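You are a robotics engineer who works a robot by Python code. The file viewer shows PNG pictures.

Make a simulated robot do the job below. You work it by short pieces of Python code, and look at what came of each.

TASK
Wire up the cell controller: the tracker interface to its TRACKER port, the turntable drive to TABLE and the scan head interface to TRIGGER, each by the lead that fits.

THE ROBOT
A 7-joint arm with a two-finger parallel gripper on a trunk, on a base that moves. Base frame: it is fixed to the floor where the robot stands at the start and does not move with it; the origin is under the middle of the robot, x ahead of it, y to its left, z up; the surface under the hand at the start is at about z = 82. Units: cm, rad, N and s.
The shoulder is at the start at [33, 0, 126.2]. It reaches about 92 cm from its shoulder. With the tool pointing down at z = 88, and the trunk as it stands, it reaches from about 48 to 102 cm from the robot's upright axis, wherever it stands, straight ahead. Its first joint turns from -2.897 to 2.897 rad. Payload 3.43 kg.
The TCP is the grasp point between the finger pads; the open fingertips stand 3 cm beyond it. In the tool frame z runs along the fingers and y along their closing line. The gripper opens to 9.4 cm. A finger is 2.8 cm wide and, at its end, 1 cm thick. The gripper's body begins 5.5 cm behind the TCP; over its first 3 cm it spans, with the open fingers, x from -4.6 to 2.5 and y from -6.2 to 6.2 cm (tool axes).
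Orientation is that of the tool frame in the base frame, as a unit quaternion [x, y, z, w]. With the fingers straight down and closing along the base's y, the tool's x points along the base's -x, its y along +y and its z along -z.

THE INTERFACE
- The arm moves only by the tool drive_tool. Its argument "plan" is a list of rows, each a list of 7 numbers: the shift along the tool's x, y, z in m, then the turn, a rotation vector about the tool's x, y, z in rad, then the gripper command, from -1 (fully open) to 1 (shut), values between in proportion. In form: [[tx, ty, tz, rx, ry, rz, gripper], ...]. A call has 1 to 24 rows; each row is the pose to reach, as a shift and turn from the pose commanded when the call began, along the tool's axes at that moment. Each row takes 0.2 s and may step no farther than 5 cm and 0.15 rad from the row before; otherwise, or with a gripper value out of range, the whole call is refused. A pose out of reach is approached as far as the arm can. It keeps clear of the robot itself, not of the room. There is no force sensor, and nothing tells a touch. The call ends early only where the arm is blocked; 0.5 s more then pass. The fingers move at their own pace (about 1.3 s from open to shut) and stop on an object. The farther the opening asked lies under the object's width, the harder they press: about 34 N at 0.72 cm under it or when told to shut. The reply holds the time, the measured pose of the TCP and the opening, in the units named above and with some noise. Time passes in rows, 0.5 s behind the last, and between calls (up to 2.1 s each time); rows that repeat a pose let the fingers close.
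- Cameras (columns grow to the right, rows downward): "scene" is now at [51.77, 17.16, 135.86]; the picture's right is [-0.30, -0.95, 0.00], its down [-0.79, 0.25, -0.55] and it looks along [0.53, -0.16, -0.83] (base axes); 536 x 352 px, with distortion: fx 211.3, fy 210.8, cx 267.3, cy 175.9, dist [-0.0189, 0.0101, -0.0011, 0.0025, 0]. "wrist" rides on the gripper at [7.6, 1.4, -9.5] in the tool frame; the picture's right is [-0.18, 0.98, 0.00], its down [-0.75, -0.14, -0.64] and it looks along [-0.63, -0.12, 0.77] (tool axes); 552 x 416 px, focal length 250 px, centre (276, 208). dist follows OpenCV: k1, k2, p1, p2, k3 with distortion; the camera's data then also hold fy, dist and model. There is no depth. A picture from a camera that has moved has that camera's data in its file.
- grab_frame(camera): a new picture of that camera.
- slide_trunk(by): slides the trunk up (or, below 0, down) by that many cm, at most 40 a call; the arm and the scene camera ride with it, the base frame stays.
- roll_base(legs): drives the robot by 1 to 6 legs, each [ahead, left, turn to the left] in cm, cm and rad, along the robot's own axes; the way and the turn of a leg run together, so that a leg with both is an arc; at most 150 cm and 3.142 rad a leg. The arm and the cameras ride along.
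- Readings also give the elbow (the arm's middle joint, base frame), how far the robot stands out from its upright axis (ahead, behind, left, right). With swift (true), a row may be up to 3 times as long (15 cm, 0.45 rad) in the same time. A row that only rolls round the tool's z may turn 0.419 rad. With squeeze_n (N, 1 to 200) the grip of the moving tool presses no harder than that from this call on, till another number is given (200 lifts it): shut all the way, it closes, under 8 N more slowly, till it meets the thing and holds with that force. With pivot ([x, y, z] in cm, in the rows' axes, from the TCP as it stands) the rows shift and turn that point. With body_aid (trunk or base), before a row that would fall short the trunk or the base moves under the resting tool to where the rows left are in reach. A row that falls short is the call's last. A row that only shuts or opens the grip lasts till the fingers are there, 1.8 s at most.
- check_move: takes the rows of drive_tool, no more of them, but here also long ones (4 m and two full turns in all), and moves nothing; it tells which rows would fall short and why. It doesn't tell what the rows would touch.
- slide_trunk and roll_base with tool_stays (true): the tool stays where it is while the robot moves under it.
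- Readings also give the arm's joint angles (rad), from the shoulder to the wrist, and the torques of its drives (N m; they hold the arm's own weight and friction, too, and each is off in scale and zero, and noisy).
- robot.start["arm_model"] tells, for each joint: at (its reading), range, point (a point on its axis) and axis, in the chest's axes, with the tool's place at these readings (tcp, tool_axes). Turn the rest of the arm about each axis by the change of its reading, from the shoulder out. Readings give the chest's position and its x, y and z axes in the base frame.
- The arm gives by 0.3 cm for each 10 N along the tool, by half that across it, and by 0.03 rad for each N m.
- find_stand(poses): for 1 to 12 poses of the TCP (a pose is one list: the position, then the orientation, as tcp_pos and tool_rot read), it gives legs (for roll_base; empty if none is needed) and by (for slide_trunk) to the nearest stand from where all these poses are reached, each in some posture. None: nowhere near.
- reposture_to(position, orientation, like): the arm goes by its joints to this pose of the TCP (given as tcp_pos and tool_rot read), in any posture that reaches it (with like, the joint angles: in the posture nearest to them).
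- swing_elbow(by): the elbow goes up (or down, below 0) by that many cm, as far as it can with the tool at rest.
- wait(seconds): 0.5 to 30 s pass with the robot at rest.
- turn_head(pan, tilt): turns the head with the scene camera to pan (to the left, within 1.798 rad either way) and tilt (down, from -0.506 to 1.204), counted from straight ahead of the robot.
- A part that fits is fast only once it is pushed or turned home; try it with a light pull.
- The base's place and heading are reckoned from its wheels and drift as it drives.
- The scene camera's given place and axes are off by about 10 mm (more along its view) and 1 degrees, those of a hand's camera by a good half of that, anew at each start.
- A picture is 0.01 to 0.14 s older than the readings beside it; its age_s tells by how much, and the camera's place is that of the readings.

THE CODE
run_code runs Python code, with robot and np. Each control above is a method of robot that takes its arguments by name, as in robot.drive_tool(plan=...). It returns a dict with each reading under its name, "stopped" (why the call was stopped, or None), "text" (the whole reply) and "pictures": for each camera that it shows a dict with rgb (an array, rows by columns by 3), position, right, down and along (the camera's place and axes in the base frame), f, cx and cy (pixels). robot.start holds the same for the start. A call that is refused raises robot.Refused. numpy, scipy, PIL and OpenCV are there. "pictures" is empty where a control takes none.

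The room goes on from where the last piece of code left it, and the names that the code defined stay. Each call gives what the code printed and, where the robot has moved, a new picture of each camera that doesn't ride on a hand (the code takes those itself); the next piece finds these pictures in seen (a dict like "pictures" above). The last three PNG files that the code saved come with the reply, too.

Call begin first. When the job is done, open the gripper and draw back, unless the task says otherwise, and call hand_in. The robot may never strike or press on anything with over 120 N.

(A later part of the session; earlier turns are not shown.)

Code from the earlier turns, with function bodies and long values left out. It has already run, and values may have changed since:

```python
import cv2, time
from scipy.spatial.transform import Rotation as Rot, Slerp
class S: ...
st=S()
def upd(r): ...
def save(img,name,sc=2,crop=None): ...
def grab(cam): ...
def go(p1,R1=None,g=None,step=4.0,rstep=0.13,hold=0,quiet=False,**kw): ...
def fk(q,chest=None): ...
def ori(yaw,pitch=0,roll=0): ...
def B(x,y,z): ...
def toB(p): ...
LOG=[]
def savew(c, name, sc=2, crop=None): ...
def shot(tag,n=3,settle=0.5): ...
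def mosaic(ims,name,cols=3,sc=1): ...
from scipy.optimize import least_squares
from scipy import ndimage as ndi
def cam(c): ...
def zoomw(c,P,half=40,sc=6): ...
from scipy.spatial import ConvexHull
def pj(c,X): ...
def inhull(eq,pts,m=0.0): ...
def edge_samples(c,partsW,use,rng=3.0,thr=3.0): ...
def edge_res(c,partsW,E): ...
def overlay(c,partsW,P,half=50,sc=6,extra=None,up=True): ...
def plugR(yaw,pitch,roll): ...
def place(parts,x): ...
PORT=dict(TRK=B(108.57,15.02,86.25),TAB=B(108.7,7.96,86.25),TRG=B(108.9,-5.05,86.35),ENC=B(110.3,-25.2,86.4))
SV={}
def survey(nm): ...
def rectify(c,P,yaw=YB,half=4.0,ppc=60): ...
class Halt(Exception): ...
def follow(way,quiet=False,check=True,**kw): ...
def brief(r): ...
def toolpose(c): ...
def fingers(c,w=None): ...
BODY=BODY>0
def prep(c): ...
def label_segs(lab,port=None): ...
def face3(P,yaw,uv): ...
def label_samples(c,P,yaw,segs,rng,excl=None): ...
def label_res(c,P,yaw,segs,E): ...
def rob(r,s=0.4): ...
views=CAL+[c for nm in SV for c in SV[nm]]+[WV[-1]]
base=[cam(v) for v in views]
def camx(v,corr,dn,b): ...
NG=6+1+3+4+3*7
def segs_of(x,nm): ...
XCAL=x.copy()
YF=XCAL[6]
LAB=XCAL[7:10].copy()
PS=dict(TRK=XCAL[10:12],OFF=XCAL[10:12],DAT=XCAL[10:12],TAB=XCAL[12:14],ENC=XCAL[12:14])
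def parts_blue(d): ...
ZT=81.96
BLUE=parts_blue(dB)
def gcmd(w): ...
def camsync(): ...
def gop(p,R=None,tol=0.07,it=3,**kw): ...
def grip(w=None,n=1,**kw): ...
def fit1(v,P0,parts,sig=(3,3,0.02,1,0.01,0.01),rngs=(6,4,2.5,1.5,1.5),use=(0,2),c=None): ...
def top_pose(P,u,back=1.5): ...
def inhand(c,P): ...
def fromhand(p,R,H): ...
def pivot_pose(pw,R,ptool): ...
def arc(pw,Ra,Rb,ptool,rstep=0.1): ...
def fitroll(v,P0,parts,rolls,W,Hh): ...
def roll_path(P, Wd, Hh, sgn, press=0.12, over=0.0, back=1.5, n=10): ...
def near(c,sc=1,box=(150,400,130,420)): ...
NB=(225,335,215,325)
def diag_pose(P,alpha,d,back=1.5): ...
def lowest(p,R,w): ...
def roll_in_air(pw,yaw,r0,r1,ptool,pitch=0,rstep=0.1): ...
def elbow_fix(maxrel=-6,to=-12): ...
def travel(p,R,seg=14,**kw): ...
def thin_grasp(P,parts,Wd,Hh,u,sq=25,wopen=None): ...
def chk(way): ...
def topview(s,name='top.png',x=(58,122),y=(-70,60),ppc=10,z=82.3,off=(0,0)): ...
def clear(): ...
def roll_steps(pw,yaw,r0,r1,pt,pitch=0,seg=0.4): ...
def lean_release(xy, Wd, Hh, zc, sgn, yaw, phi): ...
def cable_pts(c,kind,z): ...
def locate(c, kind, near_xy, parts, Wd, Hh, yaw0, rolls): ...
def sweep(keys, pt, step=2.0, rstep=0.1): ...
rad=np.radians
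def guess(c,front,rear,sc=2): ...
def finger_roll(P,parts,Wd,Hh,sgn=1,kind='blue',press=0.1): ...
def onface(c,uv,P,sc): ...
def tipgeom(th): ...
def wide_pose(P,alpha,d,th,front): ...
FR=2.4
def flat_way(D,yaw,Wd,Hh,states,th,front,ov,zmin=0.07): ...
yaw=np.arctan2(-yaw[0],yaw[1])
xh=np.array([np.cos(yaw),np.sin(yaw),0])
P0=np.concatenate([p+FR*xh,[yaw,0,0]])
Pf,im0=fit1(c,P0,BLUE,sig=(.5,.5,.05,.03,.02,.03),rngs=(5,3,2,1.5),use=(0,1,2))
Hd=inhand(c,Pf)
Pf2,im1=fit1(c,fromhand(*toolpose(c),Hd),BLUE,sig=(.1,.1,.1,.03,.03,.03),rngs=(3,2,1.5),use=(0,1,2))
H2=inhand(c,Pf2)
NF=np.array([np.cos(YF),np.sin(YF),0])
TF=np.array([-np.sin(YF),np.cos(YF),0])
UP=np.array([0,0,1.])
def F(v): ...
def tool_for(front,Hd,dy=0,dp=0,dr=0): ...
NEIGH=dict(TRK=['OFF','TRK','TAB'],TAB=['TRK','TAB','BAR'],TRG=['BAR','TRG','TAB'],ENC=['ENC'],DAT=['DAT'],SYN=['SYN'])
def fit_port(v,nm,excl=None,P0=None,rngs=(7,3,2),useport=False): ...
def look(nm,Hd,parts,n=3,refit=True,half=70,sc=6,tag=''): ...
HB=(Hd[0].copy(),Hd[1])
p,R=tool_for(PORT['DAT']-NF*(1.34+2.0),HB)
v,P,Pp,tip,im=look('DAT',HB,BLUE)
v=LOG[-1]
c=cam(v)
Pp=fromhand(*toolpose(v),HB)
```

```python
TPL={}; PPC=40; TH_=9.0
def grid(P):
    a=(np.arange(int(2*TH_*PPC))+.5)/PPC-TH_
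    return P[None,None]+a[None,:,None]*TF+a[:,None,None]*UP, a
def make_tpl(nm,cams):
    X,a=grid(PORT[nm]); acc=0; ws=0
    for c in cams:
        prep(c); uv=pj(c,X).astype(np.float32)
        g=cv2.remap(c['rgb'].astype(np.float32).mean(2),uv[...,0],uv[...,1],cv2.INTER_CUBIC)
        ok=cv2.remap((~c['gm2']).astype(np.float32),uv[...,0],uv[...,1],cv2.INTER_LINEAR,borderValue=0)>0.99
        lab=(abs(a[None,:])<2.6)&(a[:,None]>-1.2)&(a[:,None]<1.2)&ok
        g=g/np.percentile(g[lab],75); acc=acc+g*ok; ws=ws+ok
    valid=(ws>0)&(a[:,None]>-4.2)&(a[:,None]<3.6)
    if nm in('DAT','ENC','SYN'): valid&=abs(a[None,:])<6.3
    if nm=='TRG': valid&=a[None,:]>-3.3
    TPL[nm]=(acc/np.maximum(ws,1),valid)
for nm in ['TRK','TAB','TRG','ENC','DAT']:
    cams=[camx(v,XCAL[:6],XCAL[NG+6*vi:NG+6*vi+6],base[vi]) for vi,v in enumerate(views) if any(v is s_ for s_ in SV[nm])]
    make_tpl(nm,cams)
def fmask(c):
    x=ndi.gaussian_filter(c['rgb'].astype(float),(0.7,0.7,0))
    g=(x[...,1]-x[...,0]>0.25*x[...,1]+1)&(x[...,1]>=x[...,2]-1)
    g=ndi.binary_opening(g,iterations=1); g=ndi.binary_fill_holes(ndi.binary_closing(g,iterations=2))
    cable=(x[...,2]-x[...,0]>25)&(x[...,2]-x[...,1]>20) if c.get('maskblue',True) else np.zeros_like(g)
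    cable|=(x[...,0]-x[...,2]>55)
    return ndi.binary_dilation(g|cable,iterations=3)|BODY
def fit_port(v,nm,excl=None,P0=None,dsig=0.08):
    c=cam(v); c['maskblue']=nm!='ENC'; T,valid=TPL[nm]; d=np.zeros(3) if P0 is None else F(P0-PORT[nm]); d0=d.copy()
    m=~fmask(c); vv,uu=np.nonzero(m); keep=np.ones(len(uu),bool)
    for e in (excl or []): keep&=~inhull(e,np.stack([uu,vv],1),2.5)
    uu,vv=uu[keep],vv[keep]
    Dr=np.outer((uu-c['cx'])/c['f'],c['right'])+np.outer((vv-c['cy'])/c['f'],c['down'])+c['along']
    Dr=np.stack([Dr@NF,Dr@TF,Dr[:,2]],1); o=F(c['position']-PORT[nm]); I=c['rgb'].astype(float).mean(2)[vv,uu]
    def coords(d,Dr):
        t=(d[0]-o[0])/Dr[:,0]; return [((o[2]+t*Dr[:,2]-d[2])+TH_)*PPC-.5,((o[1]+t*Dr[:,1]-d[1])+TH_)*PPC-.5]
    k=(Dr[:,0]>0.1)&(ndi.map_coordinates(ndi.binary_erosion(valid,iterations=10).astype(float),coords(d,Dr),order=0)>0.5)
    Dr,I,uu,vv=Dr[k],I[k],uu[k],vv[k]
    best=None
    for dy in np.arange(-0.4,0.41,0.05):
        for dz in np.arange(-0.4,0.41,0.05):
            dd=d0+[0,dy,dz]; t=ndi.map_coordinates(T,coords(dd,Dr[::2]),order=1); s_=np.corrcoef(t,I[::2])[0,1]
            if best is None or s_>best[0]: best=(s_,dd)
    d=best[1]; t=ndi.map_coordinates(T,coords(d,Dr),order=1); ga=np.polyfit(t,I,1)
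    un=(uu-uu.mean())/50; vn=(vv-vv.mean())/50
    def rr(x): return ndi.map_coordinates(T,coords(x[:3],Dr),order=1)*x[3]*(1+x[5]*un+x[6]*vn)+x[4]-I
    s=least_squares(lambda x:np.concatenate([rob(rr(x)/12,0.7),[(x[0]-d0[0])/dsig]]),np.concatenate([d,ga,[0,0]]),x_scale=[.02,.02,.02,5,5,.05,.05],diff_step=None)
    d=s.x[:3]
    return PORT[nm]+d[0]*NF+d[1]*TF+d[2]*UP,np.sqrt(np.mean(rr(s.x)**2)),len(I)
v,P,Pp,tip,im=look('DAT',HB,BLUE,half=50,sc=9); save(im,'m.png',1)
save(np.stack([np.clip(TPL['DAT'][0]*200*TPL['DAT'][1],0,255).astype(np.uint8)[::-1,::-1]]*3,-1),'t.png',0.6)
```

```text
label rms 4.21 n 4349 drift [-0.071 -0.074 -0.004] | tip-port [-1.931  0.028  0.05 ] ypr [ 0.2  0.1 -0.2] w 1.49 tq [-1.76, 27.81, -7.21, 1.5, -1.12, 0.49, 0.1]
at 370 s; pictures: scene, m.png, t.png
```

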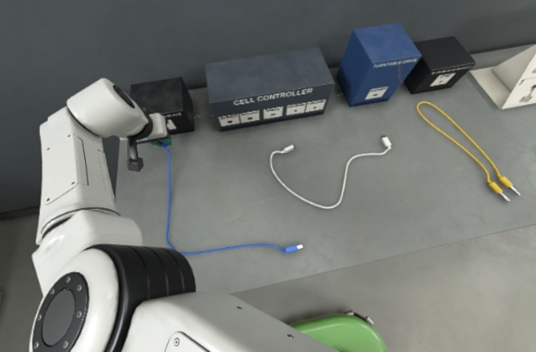

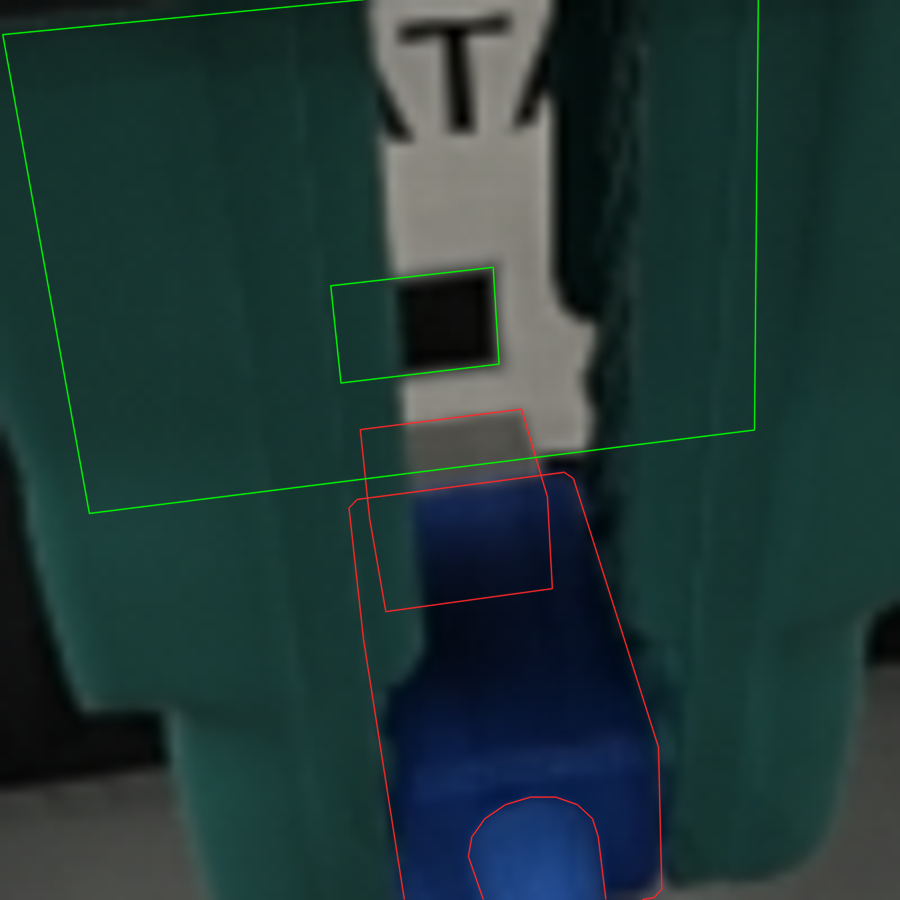

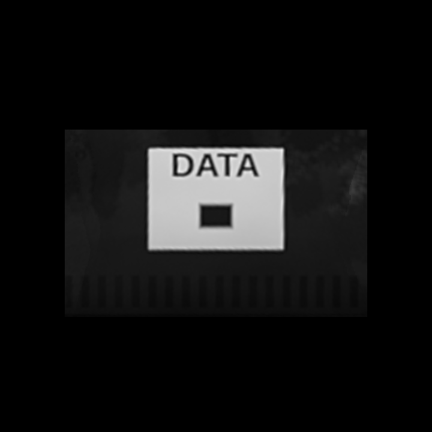

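```python
def nudge(dF,step=0.3,hold=1):
    return go(st.p+dF[0]*NF+dF[1]*TF+dF[2]*UP,step=step,quiet=True,hold=hold)
def align(nm,Hd,parts,gap,it=4,tol=0.035,bias=(0,0)):
    for k in range(it):
        v,P,Pp,tip,im=look(nm,Hd,parts,half=40,sc=9,n=2); e=F(tip-P)-[-gap,bias[0],bias[1]]
        if abs(e[0])<0.12 and max(abs(e[1:]))<tol: break
        if k<it-1: nudge(-e*[1,0.9,0.9])
    return v,P,Pp,tip,im
v,P,Pp,tip,im0=align('DAT',HB,BLUE,0.8,it=2)
v,P,Pp,tip,im1=align('DAT',HB,BLUE,0.3)
mosaic([im0,im1],'m.png',2)
```

```text
label rms 4.31 n 4341 drift [-0.075 -0.075 -0.003] | tip-port [-1.927  0.03   0.049] ypr [ 0.2  0.1 -0.2] w 1.49 tq [-1.1, 27.37, -7.75, 1.78, -1.09, 0.46, 0.1]
 label rms 4.37 n 5640 drift [-0.07   0.012  0.111] | tip-port [-0.67  -0.034 -0.163] ypr [-0.   0.2  0.3] w 1.49 tq [-1.15, 27.69, -6.44, 1.96, -1.1, 0.48, 0.14]
 label rms 4.49 n 5653 drift [-0.065  0.004  0.103] | tip-port [-0.678 -0.039 -0.166] ypr [-0.   0.2  0.3] w 1.49 tq [-1.83, 27.75, -6.64, 1.88, -1.16, 0.41, 0.13]
 label rms 4.18 n 6214 drift [ 0.022 -0.152  0.004] | tip-port [-0.385  0.003 -0.042] ypr [0.1 0.2 0.2] w 1.49 tq [-1.37, 28.18, -7.17, 1.96, -1.1, 0.47, 0.13]
 label rms 4.16 n 6432 drift [0.146 0.057 0.045] | tip-port [-0.266  0.01   0.017] ypr [0.  0.3 0.4] w 1.49 tq [-1.21, 27.78, -6.77, 1.88, -1.04, 0.54, 0.16]
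at 376 s; pictures: scene, m.png
```

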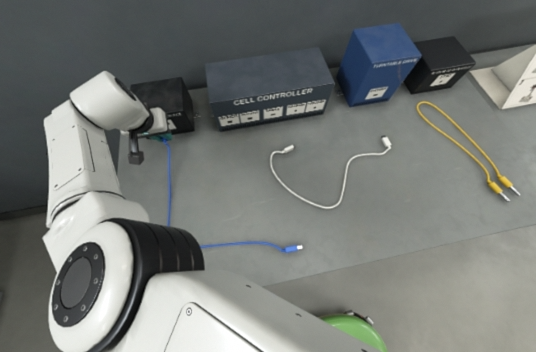

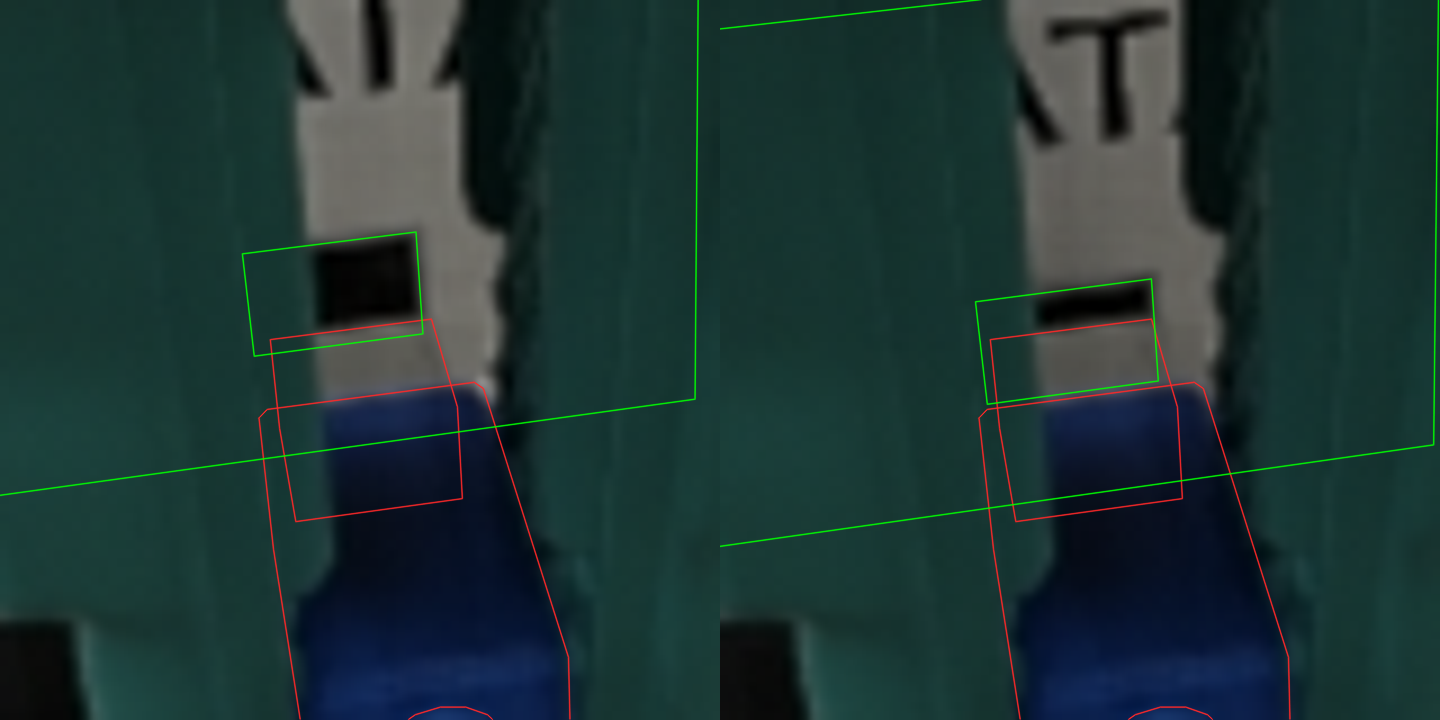

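```python
ims=[]
for k in range(3):
    nudge([0.4,0,0],step=0.15)
    v,P,Pp,tip,im=look('DAT',HB,BLUE,half=50,sc=5,n=2); ims.append(im)
mosaic(ims,'m.png',3)
```

```text
label rms 3.85 n 6619 drift [-0.132  0.002  0.014] | tip-port [ 0.137 -0.048  0.151] ypr [0.1 0.2 0.3] w 1.49 tq [-0.75, 28.08, -6.56, 2.06, -1.22, 0.48, 0.16]
 label rms 4.03 n 6942 drift [-0.049  0.025 -0.035] | tip-port [0.279 0.01  0.065] ypr [ 0.2 -0.2  0.2] w 1.49 tq [0.35, 30.78, -7.95, 3.35, -1.7, 1.13, 0.19]
 label rms 3.51 n 7556 drift [-0.057  0.018  0.035] | tip-port [0.707 0.004 0.051] ypr [ 0.2 -0.3  0.3] w 1.49 tq [2.53, 30.71, -7.41, 3.56, -1.94, 1.77, 0.08]
at 380 s; pictures: scene, m.png
```

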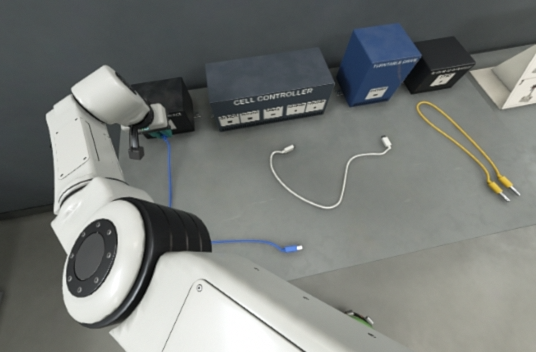

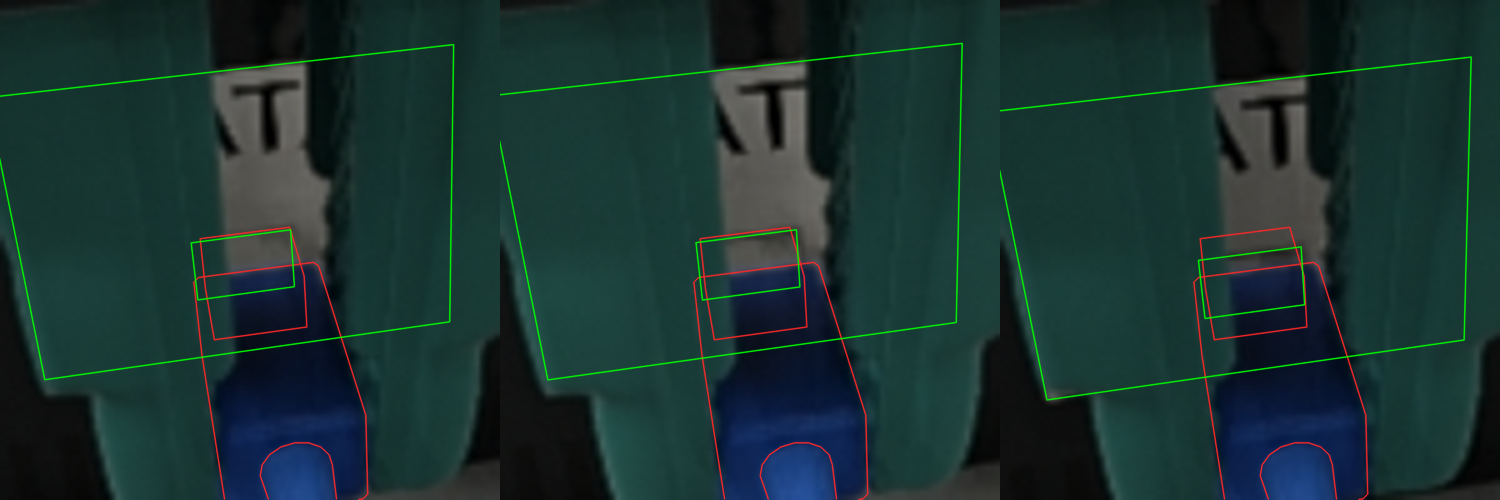

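```python
def force(tq0):
    f=fk(np.array(st.last['joint angles'])); J=np.array([np.cross(a,(f[0]+f[1]@[-1.5,0,3.3]-p)/100) for p,a in zip(f[2],f[3])])
    w=1/np.array([1,2,1,1,0.3,0.3,0.3])
    Fx=np.linalg.lstsq(J*w[:,None],(np.array(st.last['joint torques'])-tq0)*w,rcond=None)[0]; return F(Fx).round(1)
tq0=np.array([-1.3,27.8,-6.8,1.9,-1.1,0.5,0.14]); print(force(tq0))
ims=[]
for k in range(3):
    nudge([0.33,0,0],step=0.15)
    v,P,Pp,tip,im=look('DAT',HB,BLUE,half=50,sc=5,n=2); ims.append(im); print('   force',force(tq0))
mosaic(ims,'m.png',3)
```

```text
[ 7.3 -0.9 -0.3]
 label rms 3.46 n 7708 drift [-0.028  0.052 -0.027] | tip-port [0.787 0.013 0.067] ypr [ 0.  -0.5  0.2] w 1.49 tq [2.11, 31.4, -8.12, 3.69, -1.82, 2.56, 0.16]
   force [10.1  1.3 -0.6]
 label rms 5.74 n 8646 drift [-0.088  0.11   0.056] | tip-port [ 1.358  0.002 -0.013] ypr [ 0.2 -0.3  0.3] w 1.49 tq [2.36, 30.75, -7.81, 3.49, -1.88, 2.16, 0.22]
   force [ 8.8  0.2 -0.8]
 label rms 5.55 n 8549 drift [-0.141  0.047 -0.054] | tip-port [ 1.362  0.005 -0.009] ypr [ 0.2 -0.9  0.1] w 1.49 tq [3.57, 32.91, -8.79, 4.68, -2.42, 3.54, 0.13]
   force [14.8  1.7 -0.2]
at 384 s; pictures: scene, m.png
```

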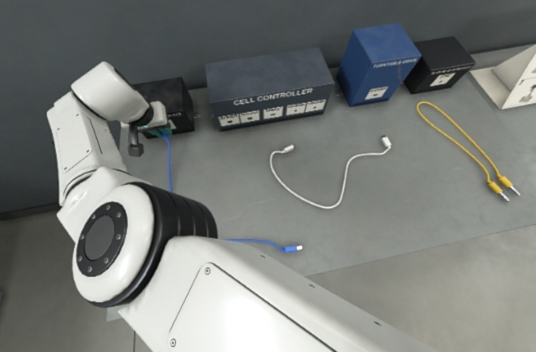

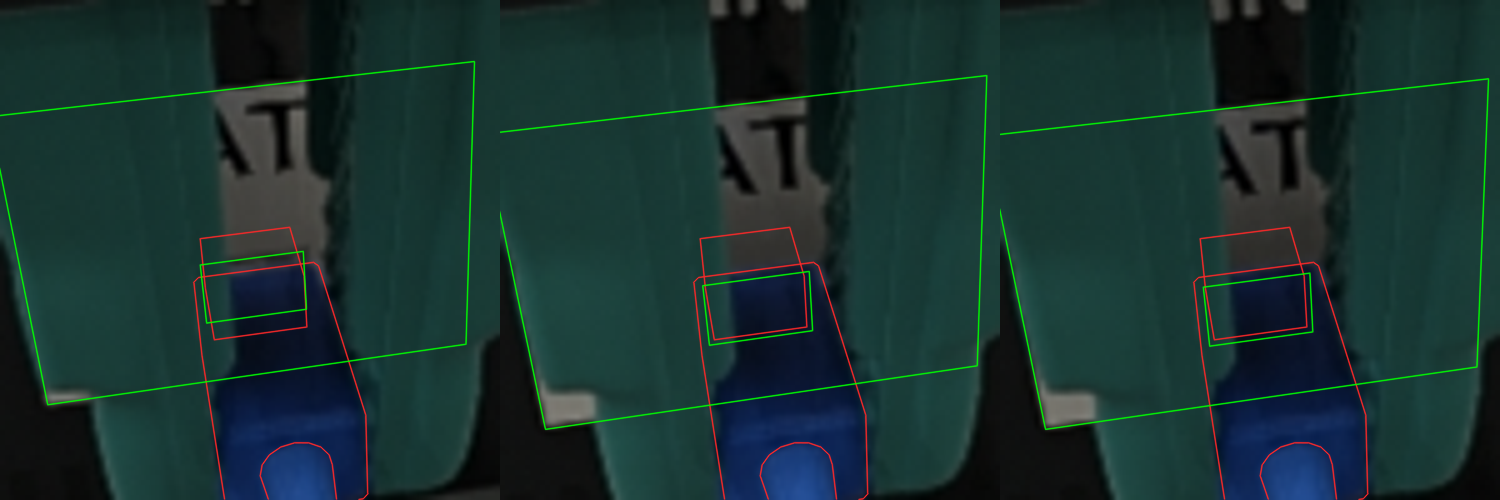

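```python
def avgforce(tq0,n=3):
    fs=[]
    for k in range(n): upd(robot.wait(seconds=0.5)); fs.append(force(tq0))
    return np.mean(fs,0).round(1)
for k in range(6):
    nudge([-0.2,0,0],step=0.2)
    v,P,Pp,tip,im=look('DAT',HB,BLUE,half=50,sc=5,n=1); f=avgforce(tq0,2); print('   force',f)
    if f[0]<-3 or F(tip-P)[0]<1.2: break
```

```text
label rms 5.92 n 8773 drift [-0.062  0.04   0.073] | tip-port [ 1.398  0.004 -0.024] ypr [ 0.2 -0.5  0.2] w 1.49 tq [1.99, 31.66, -7.64, 4.4, -2.02, 2.68, 0.12]
   force [10.8  1.2 -0.7]
 label rms 6.26 n 8674 drift [-0.118  0.135  0.102] | tip-port [ 1.4    0.002 -0.019] ypr [ 0.2 -0.2  0.5] w 1.49 tq [1.06, 30.46, -6.83, 3.76, -1.91, 0.77, 0.24]
   force [ 0.9 -2.2  3.5]
 label rms 6.12 n 8894 drift [-0.074 -0.021 -0.035] | tip-port [ 1.395 -0.003 -0.012] ypr [0.2 0.  0.4] w 1.49 tq [0.03, 30.11, -6.55, 3.03, -1.74, 0.25, 0.21]
   force [-1.1 -2.4  3.4]
 label rms 5.56 n 8935 drift [-0.062 -0.029  0.12 ] | tip-port [ 1.395 -0.006 -0.008] ypr [0.1 0.4 0.4] w 1.49 tq [-2.0, 29.6, -6.1, 1.22, -1.17, -0.74, 0.17]
   force [-6.8 -2.2  3.7]
at 393 s; pictures: scene
```

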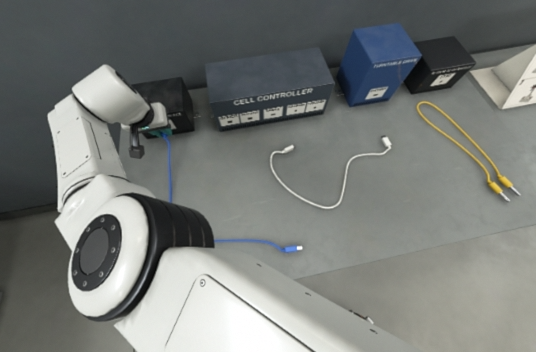

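```python
nudge([0.28,0,0],step=0.2)
def release_and_view(nm,parts,w=3.0):
    grip(w); go(st.p+st.R.apply([0,0,-1.5])-NF*0.3,step=0.5,quiet=True); go(st.p+UP*2.5-NF*2,step=1.5,quiet=True)
    grip(7); go(PORT[nm]-NF*7+UP*5+TF*3,ori(YF-0.35,rad(20)),quiet=True)
    v=shot('seated',3); c=cam(v)
    P0=np.concatenate([PORT[nm],[YF,0,0]]); ex=[ConvexHull(pj(c,V)).equations for V in place(parts,P0)]
    P,rms,k=fit_port(v,nm,ex); P0[:3]=P
    x,im=fit1(v,P0,parts,sig=(.3,.05,.05,.05,.05,.1),rngs=(4,2.5,1.5)); print('body front - port',F(x[:3]-P))
    save(zoomw(v,P-NF*1.5,70,6),'m.png',1); return v
v=release_and_view('DAT',BLUE)
go(B(85,45,100),ori(YF,0),quiet=True); topview(grab('scene'))
```

```text
width 3.0
width 6.99
fit rms 0.24 n 48 B [109.984  40.044  86.466] ypr [ 1.268 -0.864  1.515]
body front - port [-0.106 -0.005  0.01 ]
at 401 s; pictures: scene, m.png, top.png
```

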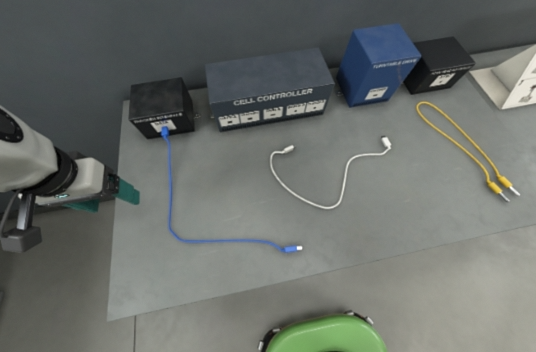

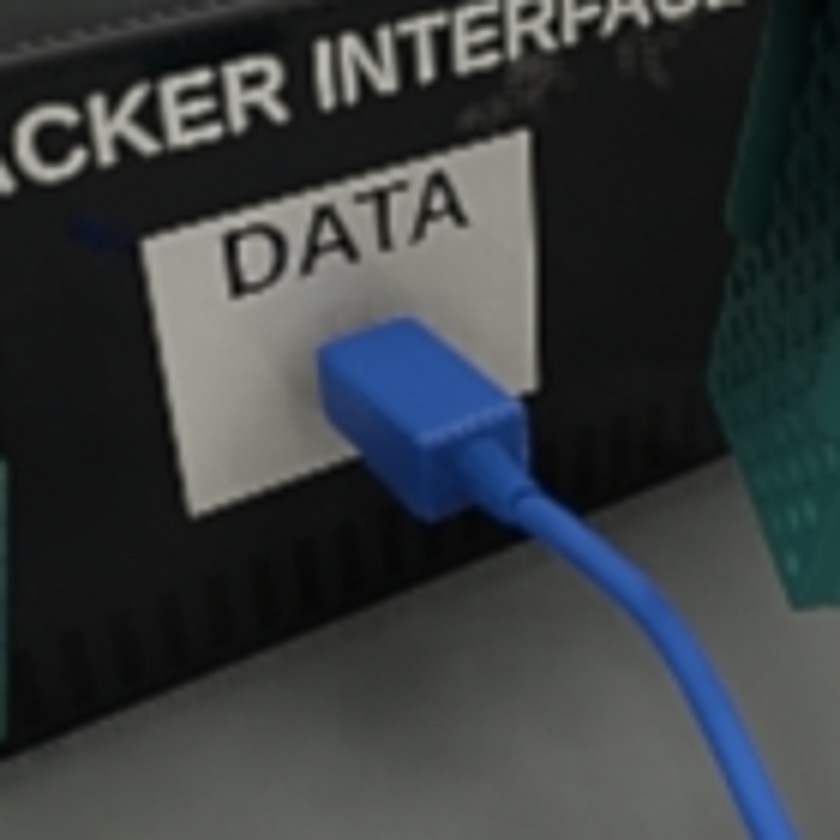

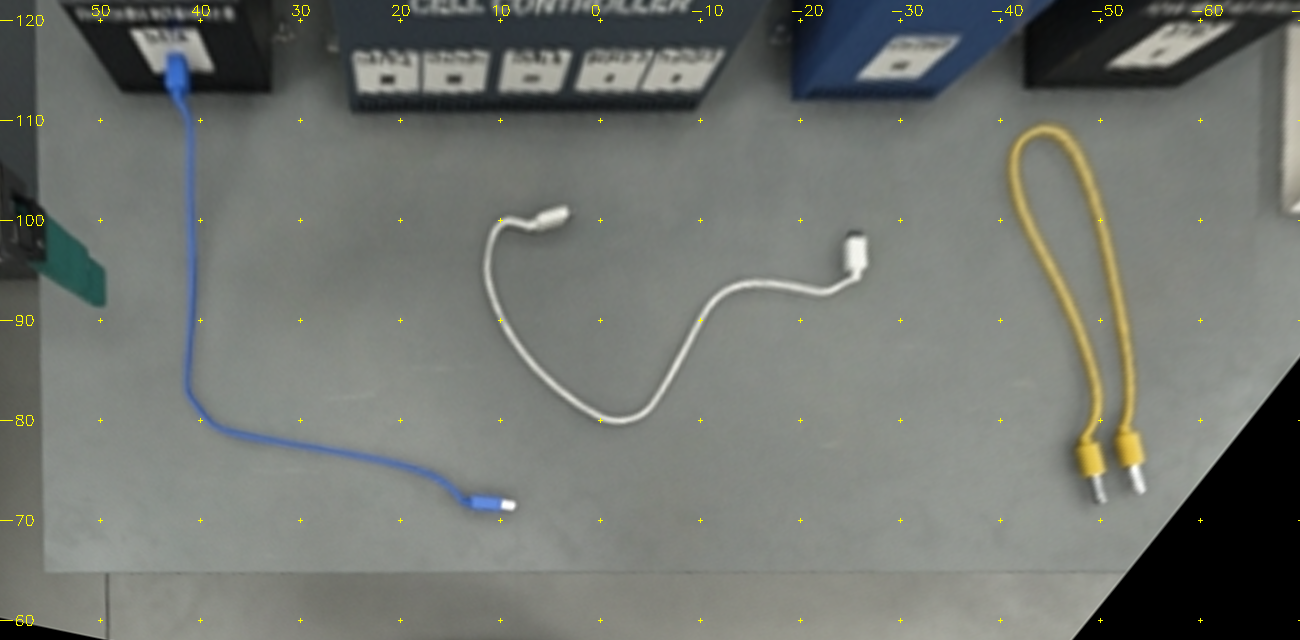

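```python
travel(B(71,11.3,90.5),ori(YF-np.pi/2,0),g=gcmd(4))
c=shot('b2',2)
B2,im=locate(c,'blue',B(70.7,9.7,0),BLUE,1.52,1.23,YF-np.pi/2,[80,100]); save(im,'m0.png',1)
B2,Hd=thin_grasp(B2,BLUE,1.52,1.23,0.9)
```

```text
t 405.5 B [71.102 10.919 90.56 ] err [ 0.102 -0.381  0.06 ] rerr [ 0.006 -0.005 -0.   ] w 4.0 | j [-1.676, 1.319, 2.079, 2.332, -1.026, -1.398, 0.785] elb [ 50.  36. 118.]
fit rms 0.26 n 74 B [70.349  9.58  82.721] ypr [-94.252  -0.14   89.043]
at [70.508 11.097 88.339] err [ 0.048  0.021 -0.021] rerr [-0.004  0.    -0.001] w 3.1 j [-1.677, 1.318, 2.147, 2.299, -0.99, -1.337, 0.878] elb [ 50.  36. 118.]
width 3.1
fit rms 0.32 n 82 B [70.483  9.545 82.72 ] ypr [-93.859   0.154  91.127]
at [70.449 11.035 85.798] err [-0.135 -0.007 -0.062] rerr [-0.001 -0.001 -0.003] w 3.1 j [-1.67, 1.285, 2.194, 2.25, -0.937, -1.309, 0.881] elb [ 50.  35. 117.]
fit rms 0.29 n 89 B [70.437  9.544 82.736] ypr [-93.55   -0.29   91.976]
width 1.21
in hand [-1.496  0.088  3.063]
at 415 s; pictures: scene, m0.png, m.png
```

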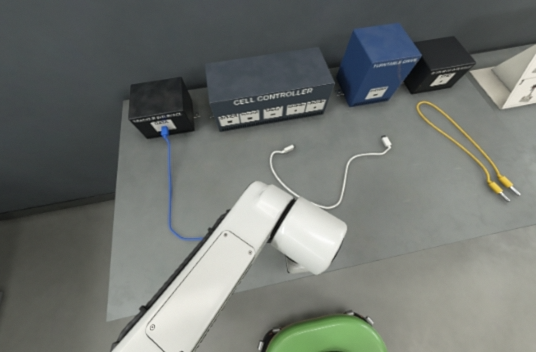

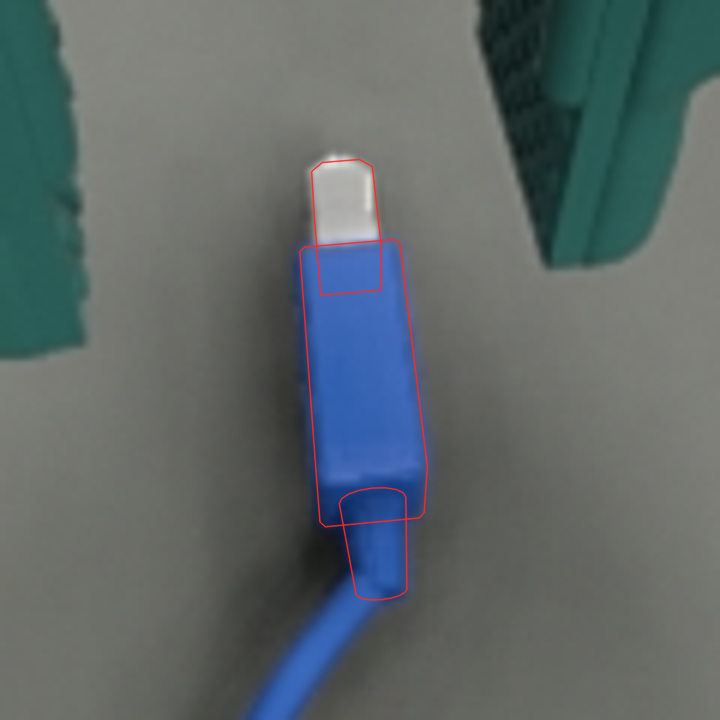

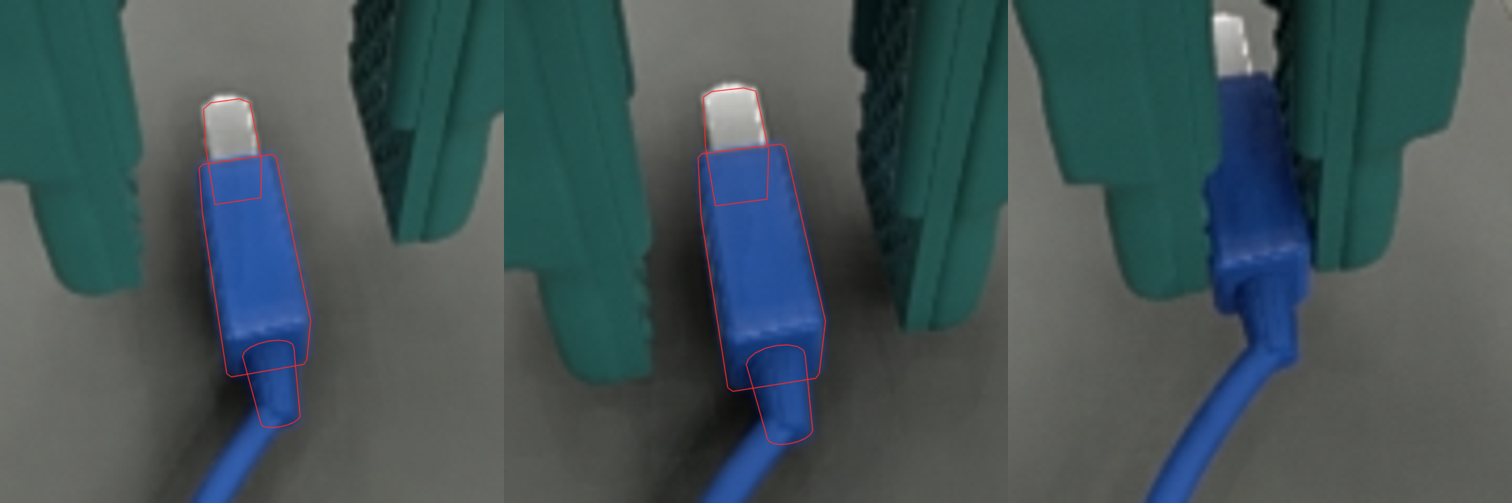

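```python
pt=np.array([0,0,3.0])
keys=[(B(70.5,11,ZT+3.8),YF-rad(94),0,0),(B(76,12,ZT+3.2),YF-rad(50),0,-rad(15)),(B(81,14,ZT+3.5),YF-rad(15),0,-rad(62)),(B(85,19,ZT+3.5),YF+rad(35),0,-rad(64))]
sweep(keys,pt)
c,Pg=lean_release(B(85,19,0),1.52,1.23,3.05,+1,YF+rad(35),rad(52))
savew(c,'w.png',2)
```

```text
elbow [ 52.  34. 115.] wrist [ 77.  13. 109.] lowest [ 3.1 10.8] j [-1.623, 1.213, 2.016, 2.108, -1.161, -1.482, 0.599]
   elbow [ 52.  33. 113.] wrist [ 80.  16. 108.] lowest [2.6 9.6] j [-1.614, 1.14, 1.937, 1.953, -1.272, -1.524, 0.415]
   elbow [ 54.  31. 110.] wrist [ 86.  24. 104.] lowest [2.3 6.4] j [-1.578, 1.044, 1.843, 1.585, -1.595, -1.632, 0.487]
   elbow [ 54.  29. 106.] wrist [86. 33. 98.] lowest [2.2 2.8] j [-1.56, 0.915, 1.754, 1.229, -1.857, -1.744, 0.548]
   elbow [ 55.  28. 106.] wrist [86. 34. 96.] lowest [1.9 1.9] j [-1.555, 0.895, 1.756, 1.164, -1.918, -1.751, 0.562]
   elbow [ 48.  26. 103.] wrist [78. 37. 96.] lowest [2.  1.6] j [-1.815, 0.792, 1.728, 1.265, -1.93, -1.534, 0.34]
   elbow [ 43.  22. 101.] wrist [72. 36. 96.] lowest [1.9 1.4] j [-2.059, 0.689, 1.758, 1.407, -1.862, -1.307, 0.145]
   elbow [ 42.  29. 107.] wrist [72. 36. 96.] lowest [2.  1.5] j [-1.958, 0.977, 2.08, 1.449, -2.283, -1.004, 0.311]
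lowest (np.float64(-0.16662737815445894), np.float64(1.6307682763883378))
   elbow [ 43.  32. 112.] wrist [ 74.  34. 100.] lowest [2.4 3.9] j [-1.901, 1.131, 2.124, 1.578, -2.164, -0.85, 0.113]
at [83.592 21.12  86.104] err [ 0.13  -0.005  0.214] rerr [0.005 0.005 0.002] w 1.21 j [-1.885, 1.103, 2.126, 1.543, -2.145, -0.845, 0.122] elb [ 43.  31. 111.]
width 1.65
at 436 s; pictures: scene, w.png
```

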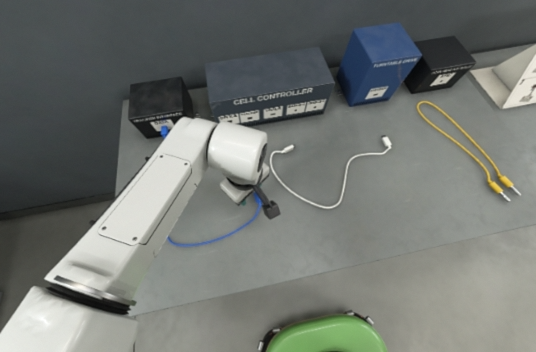

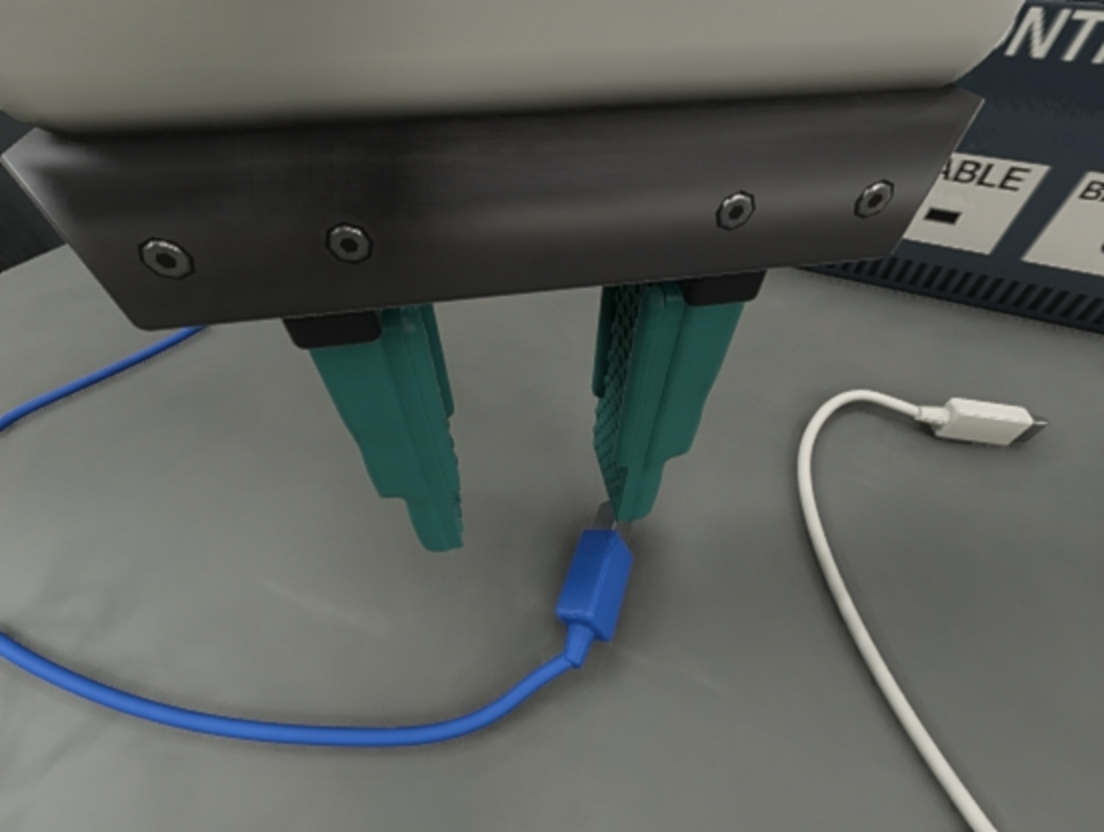

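```python
Pg=guess(c,(610,548),(584,622))
B2,im=fitroll(c,Pg,BLUE,[0,30,60,90],1.52,1.23)
p,R=top_pose(B2,0.9); go(p+[0,0,3],R,quiet=True); c=shot('b2',2)
B2,im2=fitroll(c,B2,BLUE,[0,30,60,90],1.52,1.23); mosaic([im,im2],'m.png',2)
```

```text
fit rms 0.16 n 86 B [86.372 16.928 82.95 ] ypr [ 6.318 -0.649 57.962]
fit rms 0.20 n 78 B [86.388 17.001 82.928] ypr [ 6.205 -0.338 58.69 ]
at 438 s; pictures: scene, m.png
```

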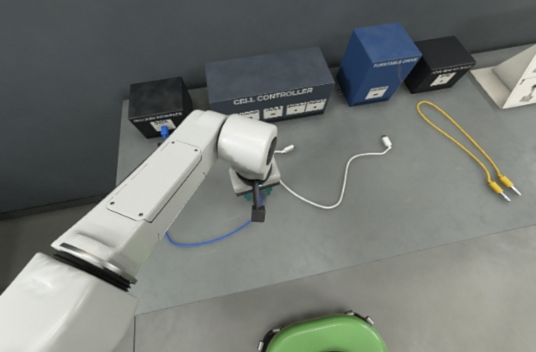

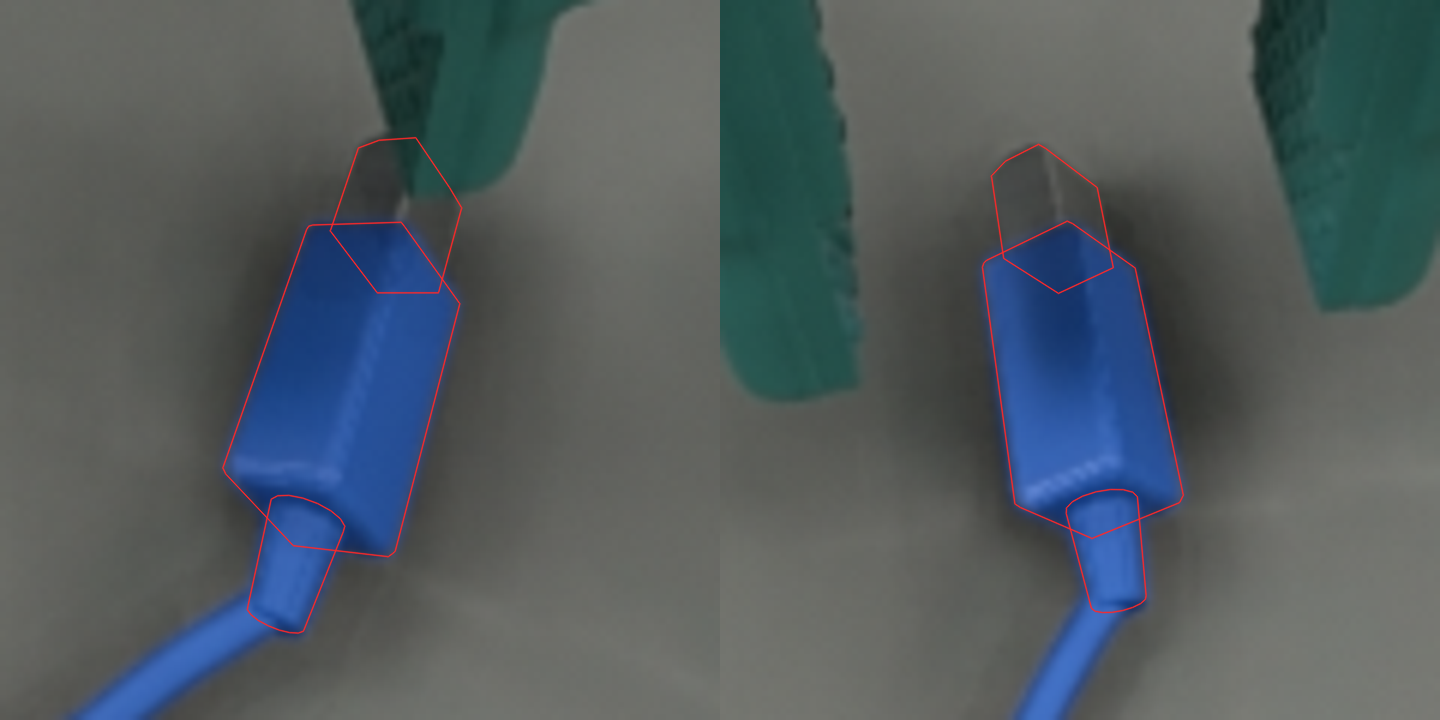

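```python
def wide1(P,parts,Wd,Hh,al,d,th,front,sq=5):
    wo=np.hypot(Wd,Hh); ro=np.degrees(P[5])
    p,R=wide_pose(P,al,d,th,front); print('lowest',lowest(p,R,wo+0.35))
    gop(p+[0,0,1.8],R,g=gcmd(wo+0.7),step=1.5); grip(wo+0.7)
    c=shot('d1',2); P,im0=fitroll(c,P,parts,[ro],Wd,Hh)
    p,R=wide_pose(P,al,d,th,front)
    gop(p+R.apply([0,0,-0.5]),R,step=0.7); grip(wo+0.35); gop(p,R,step=0.3)
    c=shot('d2',2); P2,im1=fitroll(c,P,parts,[ro],Wd,Hh); Hd=inhand(c,P2)
    print('in hand',Hd[0],'vs want',R.inv().apply(P2[:3]-wide_pose(P2,al,d,th,front)[0]))
    grip(squeeze_n=sq,n=8)
    c=shot('d3',2); P3,im2=fitroll(c,P2,parts,[ro,ro-12],Wd,Hh)
    mosaic([im0,im1,im2],'m.png',3,0.75)
    return P,P3
TH=rad(21); FR=2.62; al=rad(21)
B2,B2g=wide1(B2,BLUE,1.52,1.23,al,0.25,TH,FR)
```

```text
lowest (np.float64(-0.02253527940489164), np.float64(5.5673725442769495))
at [84.094 15.629 87.655] err [ 0.192 -0.001  0.063] rerr [ 0.003  0.004 -0.002] w 2.68 j [-1.323, 1.36, 2.101, 2.161, -0.583, -1.438, -1.117] elb [ 62.  34. 120.]
width 2.68
fit rms 0.17 n 67 B [86.448 16.946 82.986] ypr [ 6.347 -1.284 57.894]
at [83.89  15.423 86.368] err [0.085 0.04  0.04 ] rerr [-0.002 -0.     0.003] w 2.68 j [-1.326, 1.333, 2.121, 2.14, -0.553, -1.426, -1.124] elb [ 62.  34. 119.]
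width 2.3
at [83.965 15.552 85.845] err [-0.    -0.018 -0.047] rerr [-0.002 -0.001  0.003] w 2.3 j [-1.326, 1.328, 2.126, 2.128, -0.546, -1.415, -1.119] elb [ 62.  34. 119.]
fit rms 0.26 n 68 B [86.344 16.892 82.96 ] ypr [ 5.611  0.311 58.88 ]
in hand [-1.197 -0.072  3.74 ] vs want [-1.374 -0.027  3.77 ]
width 1.97
fit rms 0.41 n 55 B [86.42  16.975 82.938] ypr [ 6.145 -0.904 53.246]
at 449 s; pictures: scene, m.png
```

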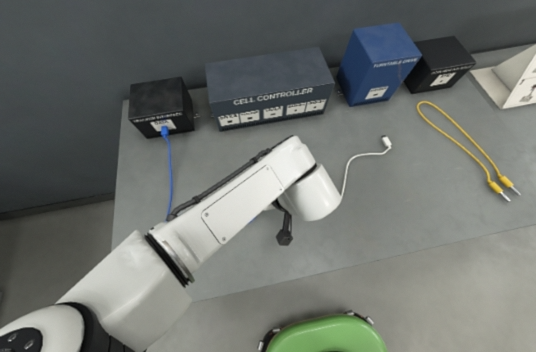

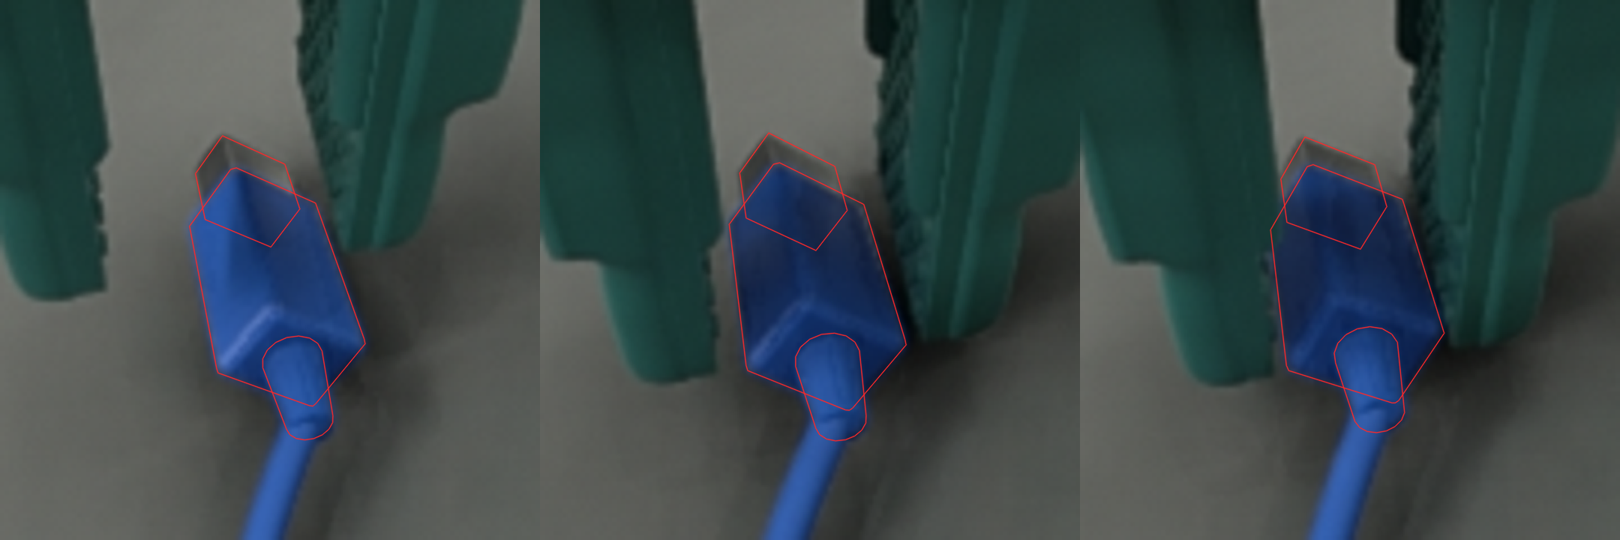

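```python
def wide2(Wd,Hh,al,ro,d,th,front,ov=0.1):
    y=st.R.apply([0,1,0]); yaw=np.arctan2(-y[0],y[1])
    lf=np.array([-np.sin(yaw),np.cos(yaw),0]); xh=np.array([np.cos(yaw),np.sin(yaw),0]); v=lf*np.sin(al)-UP*np.cos(al)
    ctr=st.p+front*xh+(tipgeom(th)[1]-d)*v
    D=ctr-lf*np.cos(ro)*Wd/2+lf*np.sin(ro)*Hh/2; D[2]=ZT
    rel=ro-al
    s1=[(a,a+rel) for a in np.linspace(al,0,5)][1:]; s2=[(0,r) for r in np.linspace(rel,0,7)][1:]
    way=flat_way(D,yaw,Wd,Hh,s1+s2,th,front,ov)
    ims=[]
    for a,b in((0,4),(4,6),(6,8),(8,10)):
        follow(way[a:b],quiet=True); c=shot('f',1); ims.append(near(c,box=NB)); print(st.last['width'],toB(toolpose(c)[0]-st.p),st.last['joint torques'])
        if st.last['width']<Wd-0.2: break
    mosaic(ims,'m0.png',4,3.5); return yaw
def lock(yaw,parts,Wd,Hh,front):
    grip(squeeze_n=200,n=4)
    c=shot('h1',4); p,R=toolpose(c); xh=np.array([np.cos(yaw),np.sin(yaw),0])
    P0=np.concatenate([p+front*xh,[yaw,0,0]]); P0[2]=ZT+Hh/2
    Pf,im0=fit1(c,P0,parts,sig=(.5,.5,.05,.03,.02,.03),rngs=(5,3,2,1.5),use=(0,1,2))
    Hd=inhand(c,Pf); print(Hd[0],np.degrees(Hd[1].as_euler('ZYX')),'front',(Pf[:3]-p)@xh)
    go(st.p+[0,0,3.8],step=1,quiet=True)
    c=shot('h2',4)
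    Pf2,im1=fit1(c,fromhand(*toolpose(c),Hd),parts,sig=(.1,.1,.1,.03,.03,.03),rngs=(3,2,1.5),use=(0,1,2))
    H2=inhand(c,Pf2); print(H2[0],np.degrees(H2[1].as_euler('ZYX')))
    mosaic([im0,im1],'m.png',2); return Hd,H2
yaw=wide2(1.52,1.23,al,rad(53),0.27,TH,FR)
if 1.4<st.last['width']<1.65: HB,HB2=lock(yaw,BLUE,1.52,1.23,FR)
```

```text
1.97 [-0.017  0.011  0.012] [-1.0, 17.54, -8.33, 1.66, -0.52, 0.27, 0.08]
1.97 [0.031 0.098 0.089] [-1.94, 18.58, -7.14, 0.83, -0.38, 0.13, 0.15]
1.82 [-0.01   0.018 -0.154] [-1.53, 18.31, -8.19, 2.19, -0.74, 0.3, 0.23]
1.8 [0.059 0.093 0.016] [-0.95, 18.38, -8.1, 1.71, -0.63, 0.44, 0.17]
at 454 s; pictures: scene, m0.png
```

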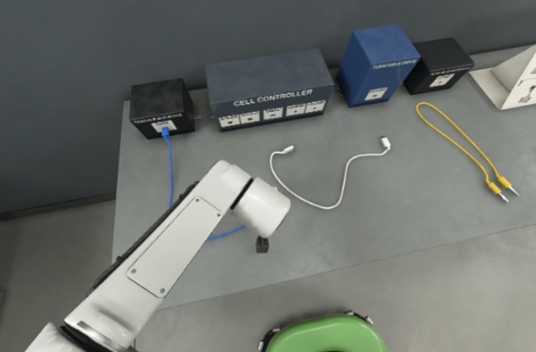

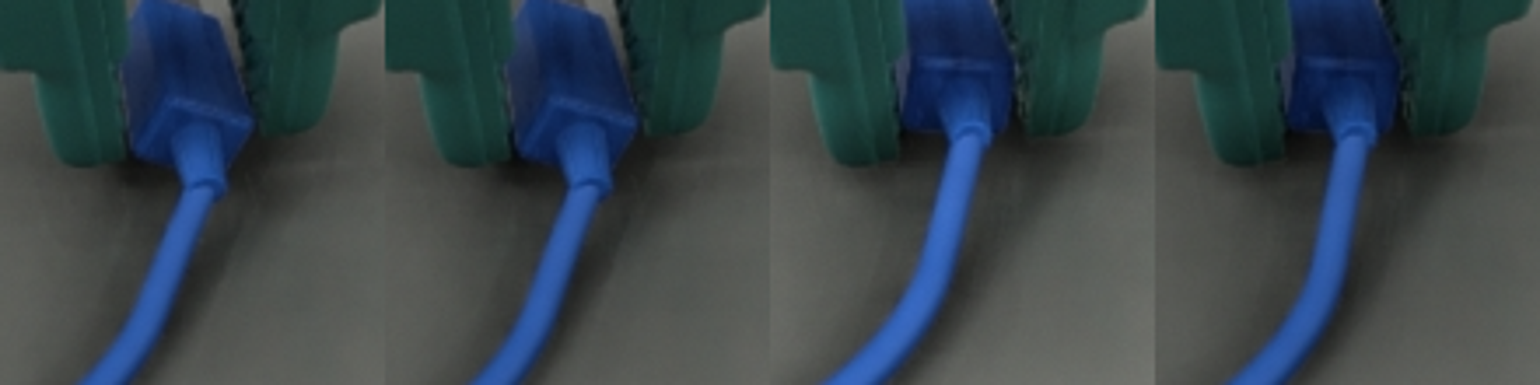

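```python
c=shot('h1',4); p,R=toolpose(c); xh=np.array([np.cos(yaw),np.sin(yaw),0])
P0=np.concatenate([p+FR*xh,[yaw,-0.15,0.2]]); P0[2]=ZT+0.75
Pf,im0=fit1(c,P0,BLUE,sig=(.5,.5,.07,.1,.2,.2),rngs=(5,3,2,1.5),use=(0,1,2))
print(inhand(c,Pf)[0],'front',(Pf[:3]-p)@xh)
mosaic([im0,zoomw(c,Pf[:3]-1.2*xh,60,6)],'m.png',2)
```

```text
fit rms 0.39 n 51 B [86.326 17.825 82.807] ypr [ 6.595 -6.851 14.355]
[-1.438  0.011  3.264] front 2.507453195377822
at 455 s; pictures: scene, m.png
```

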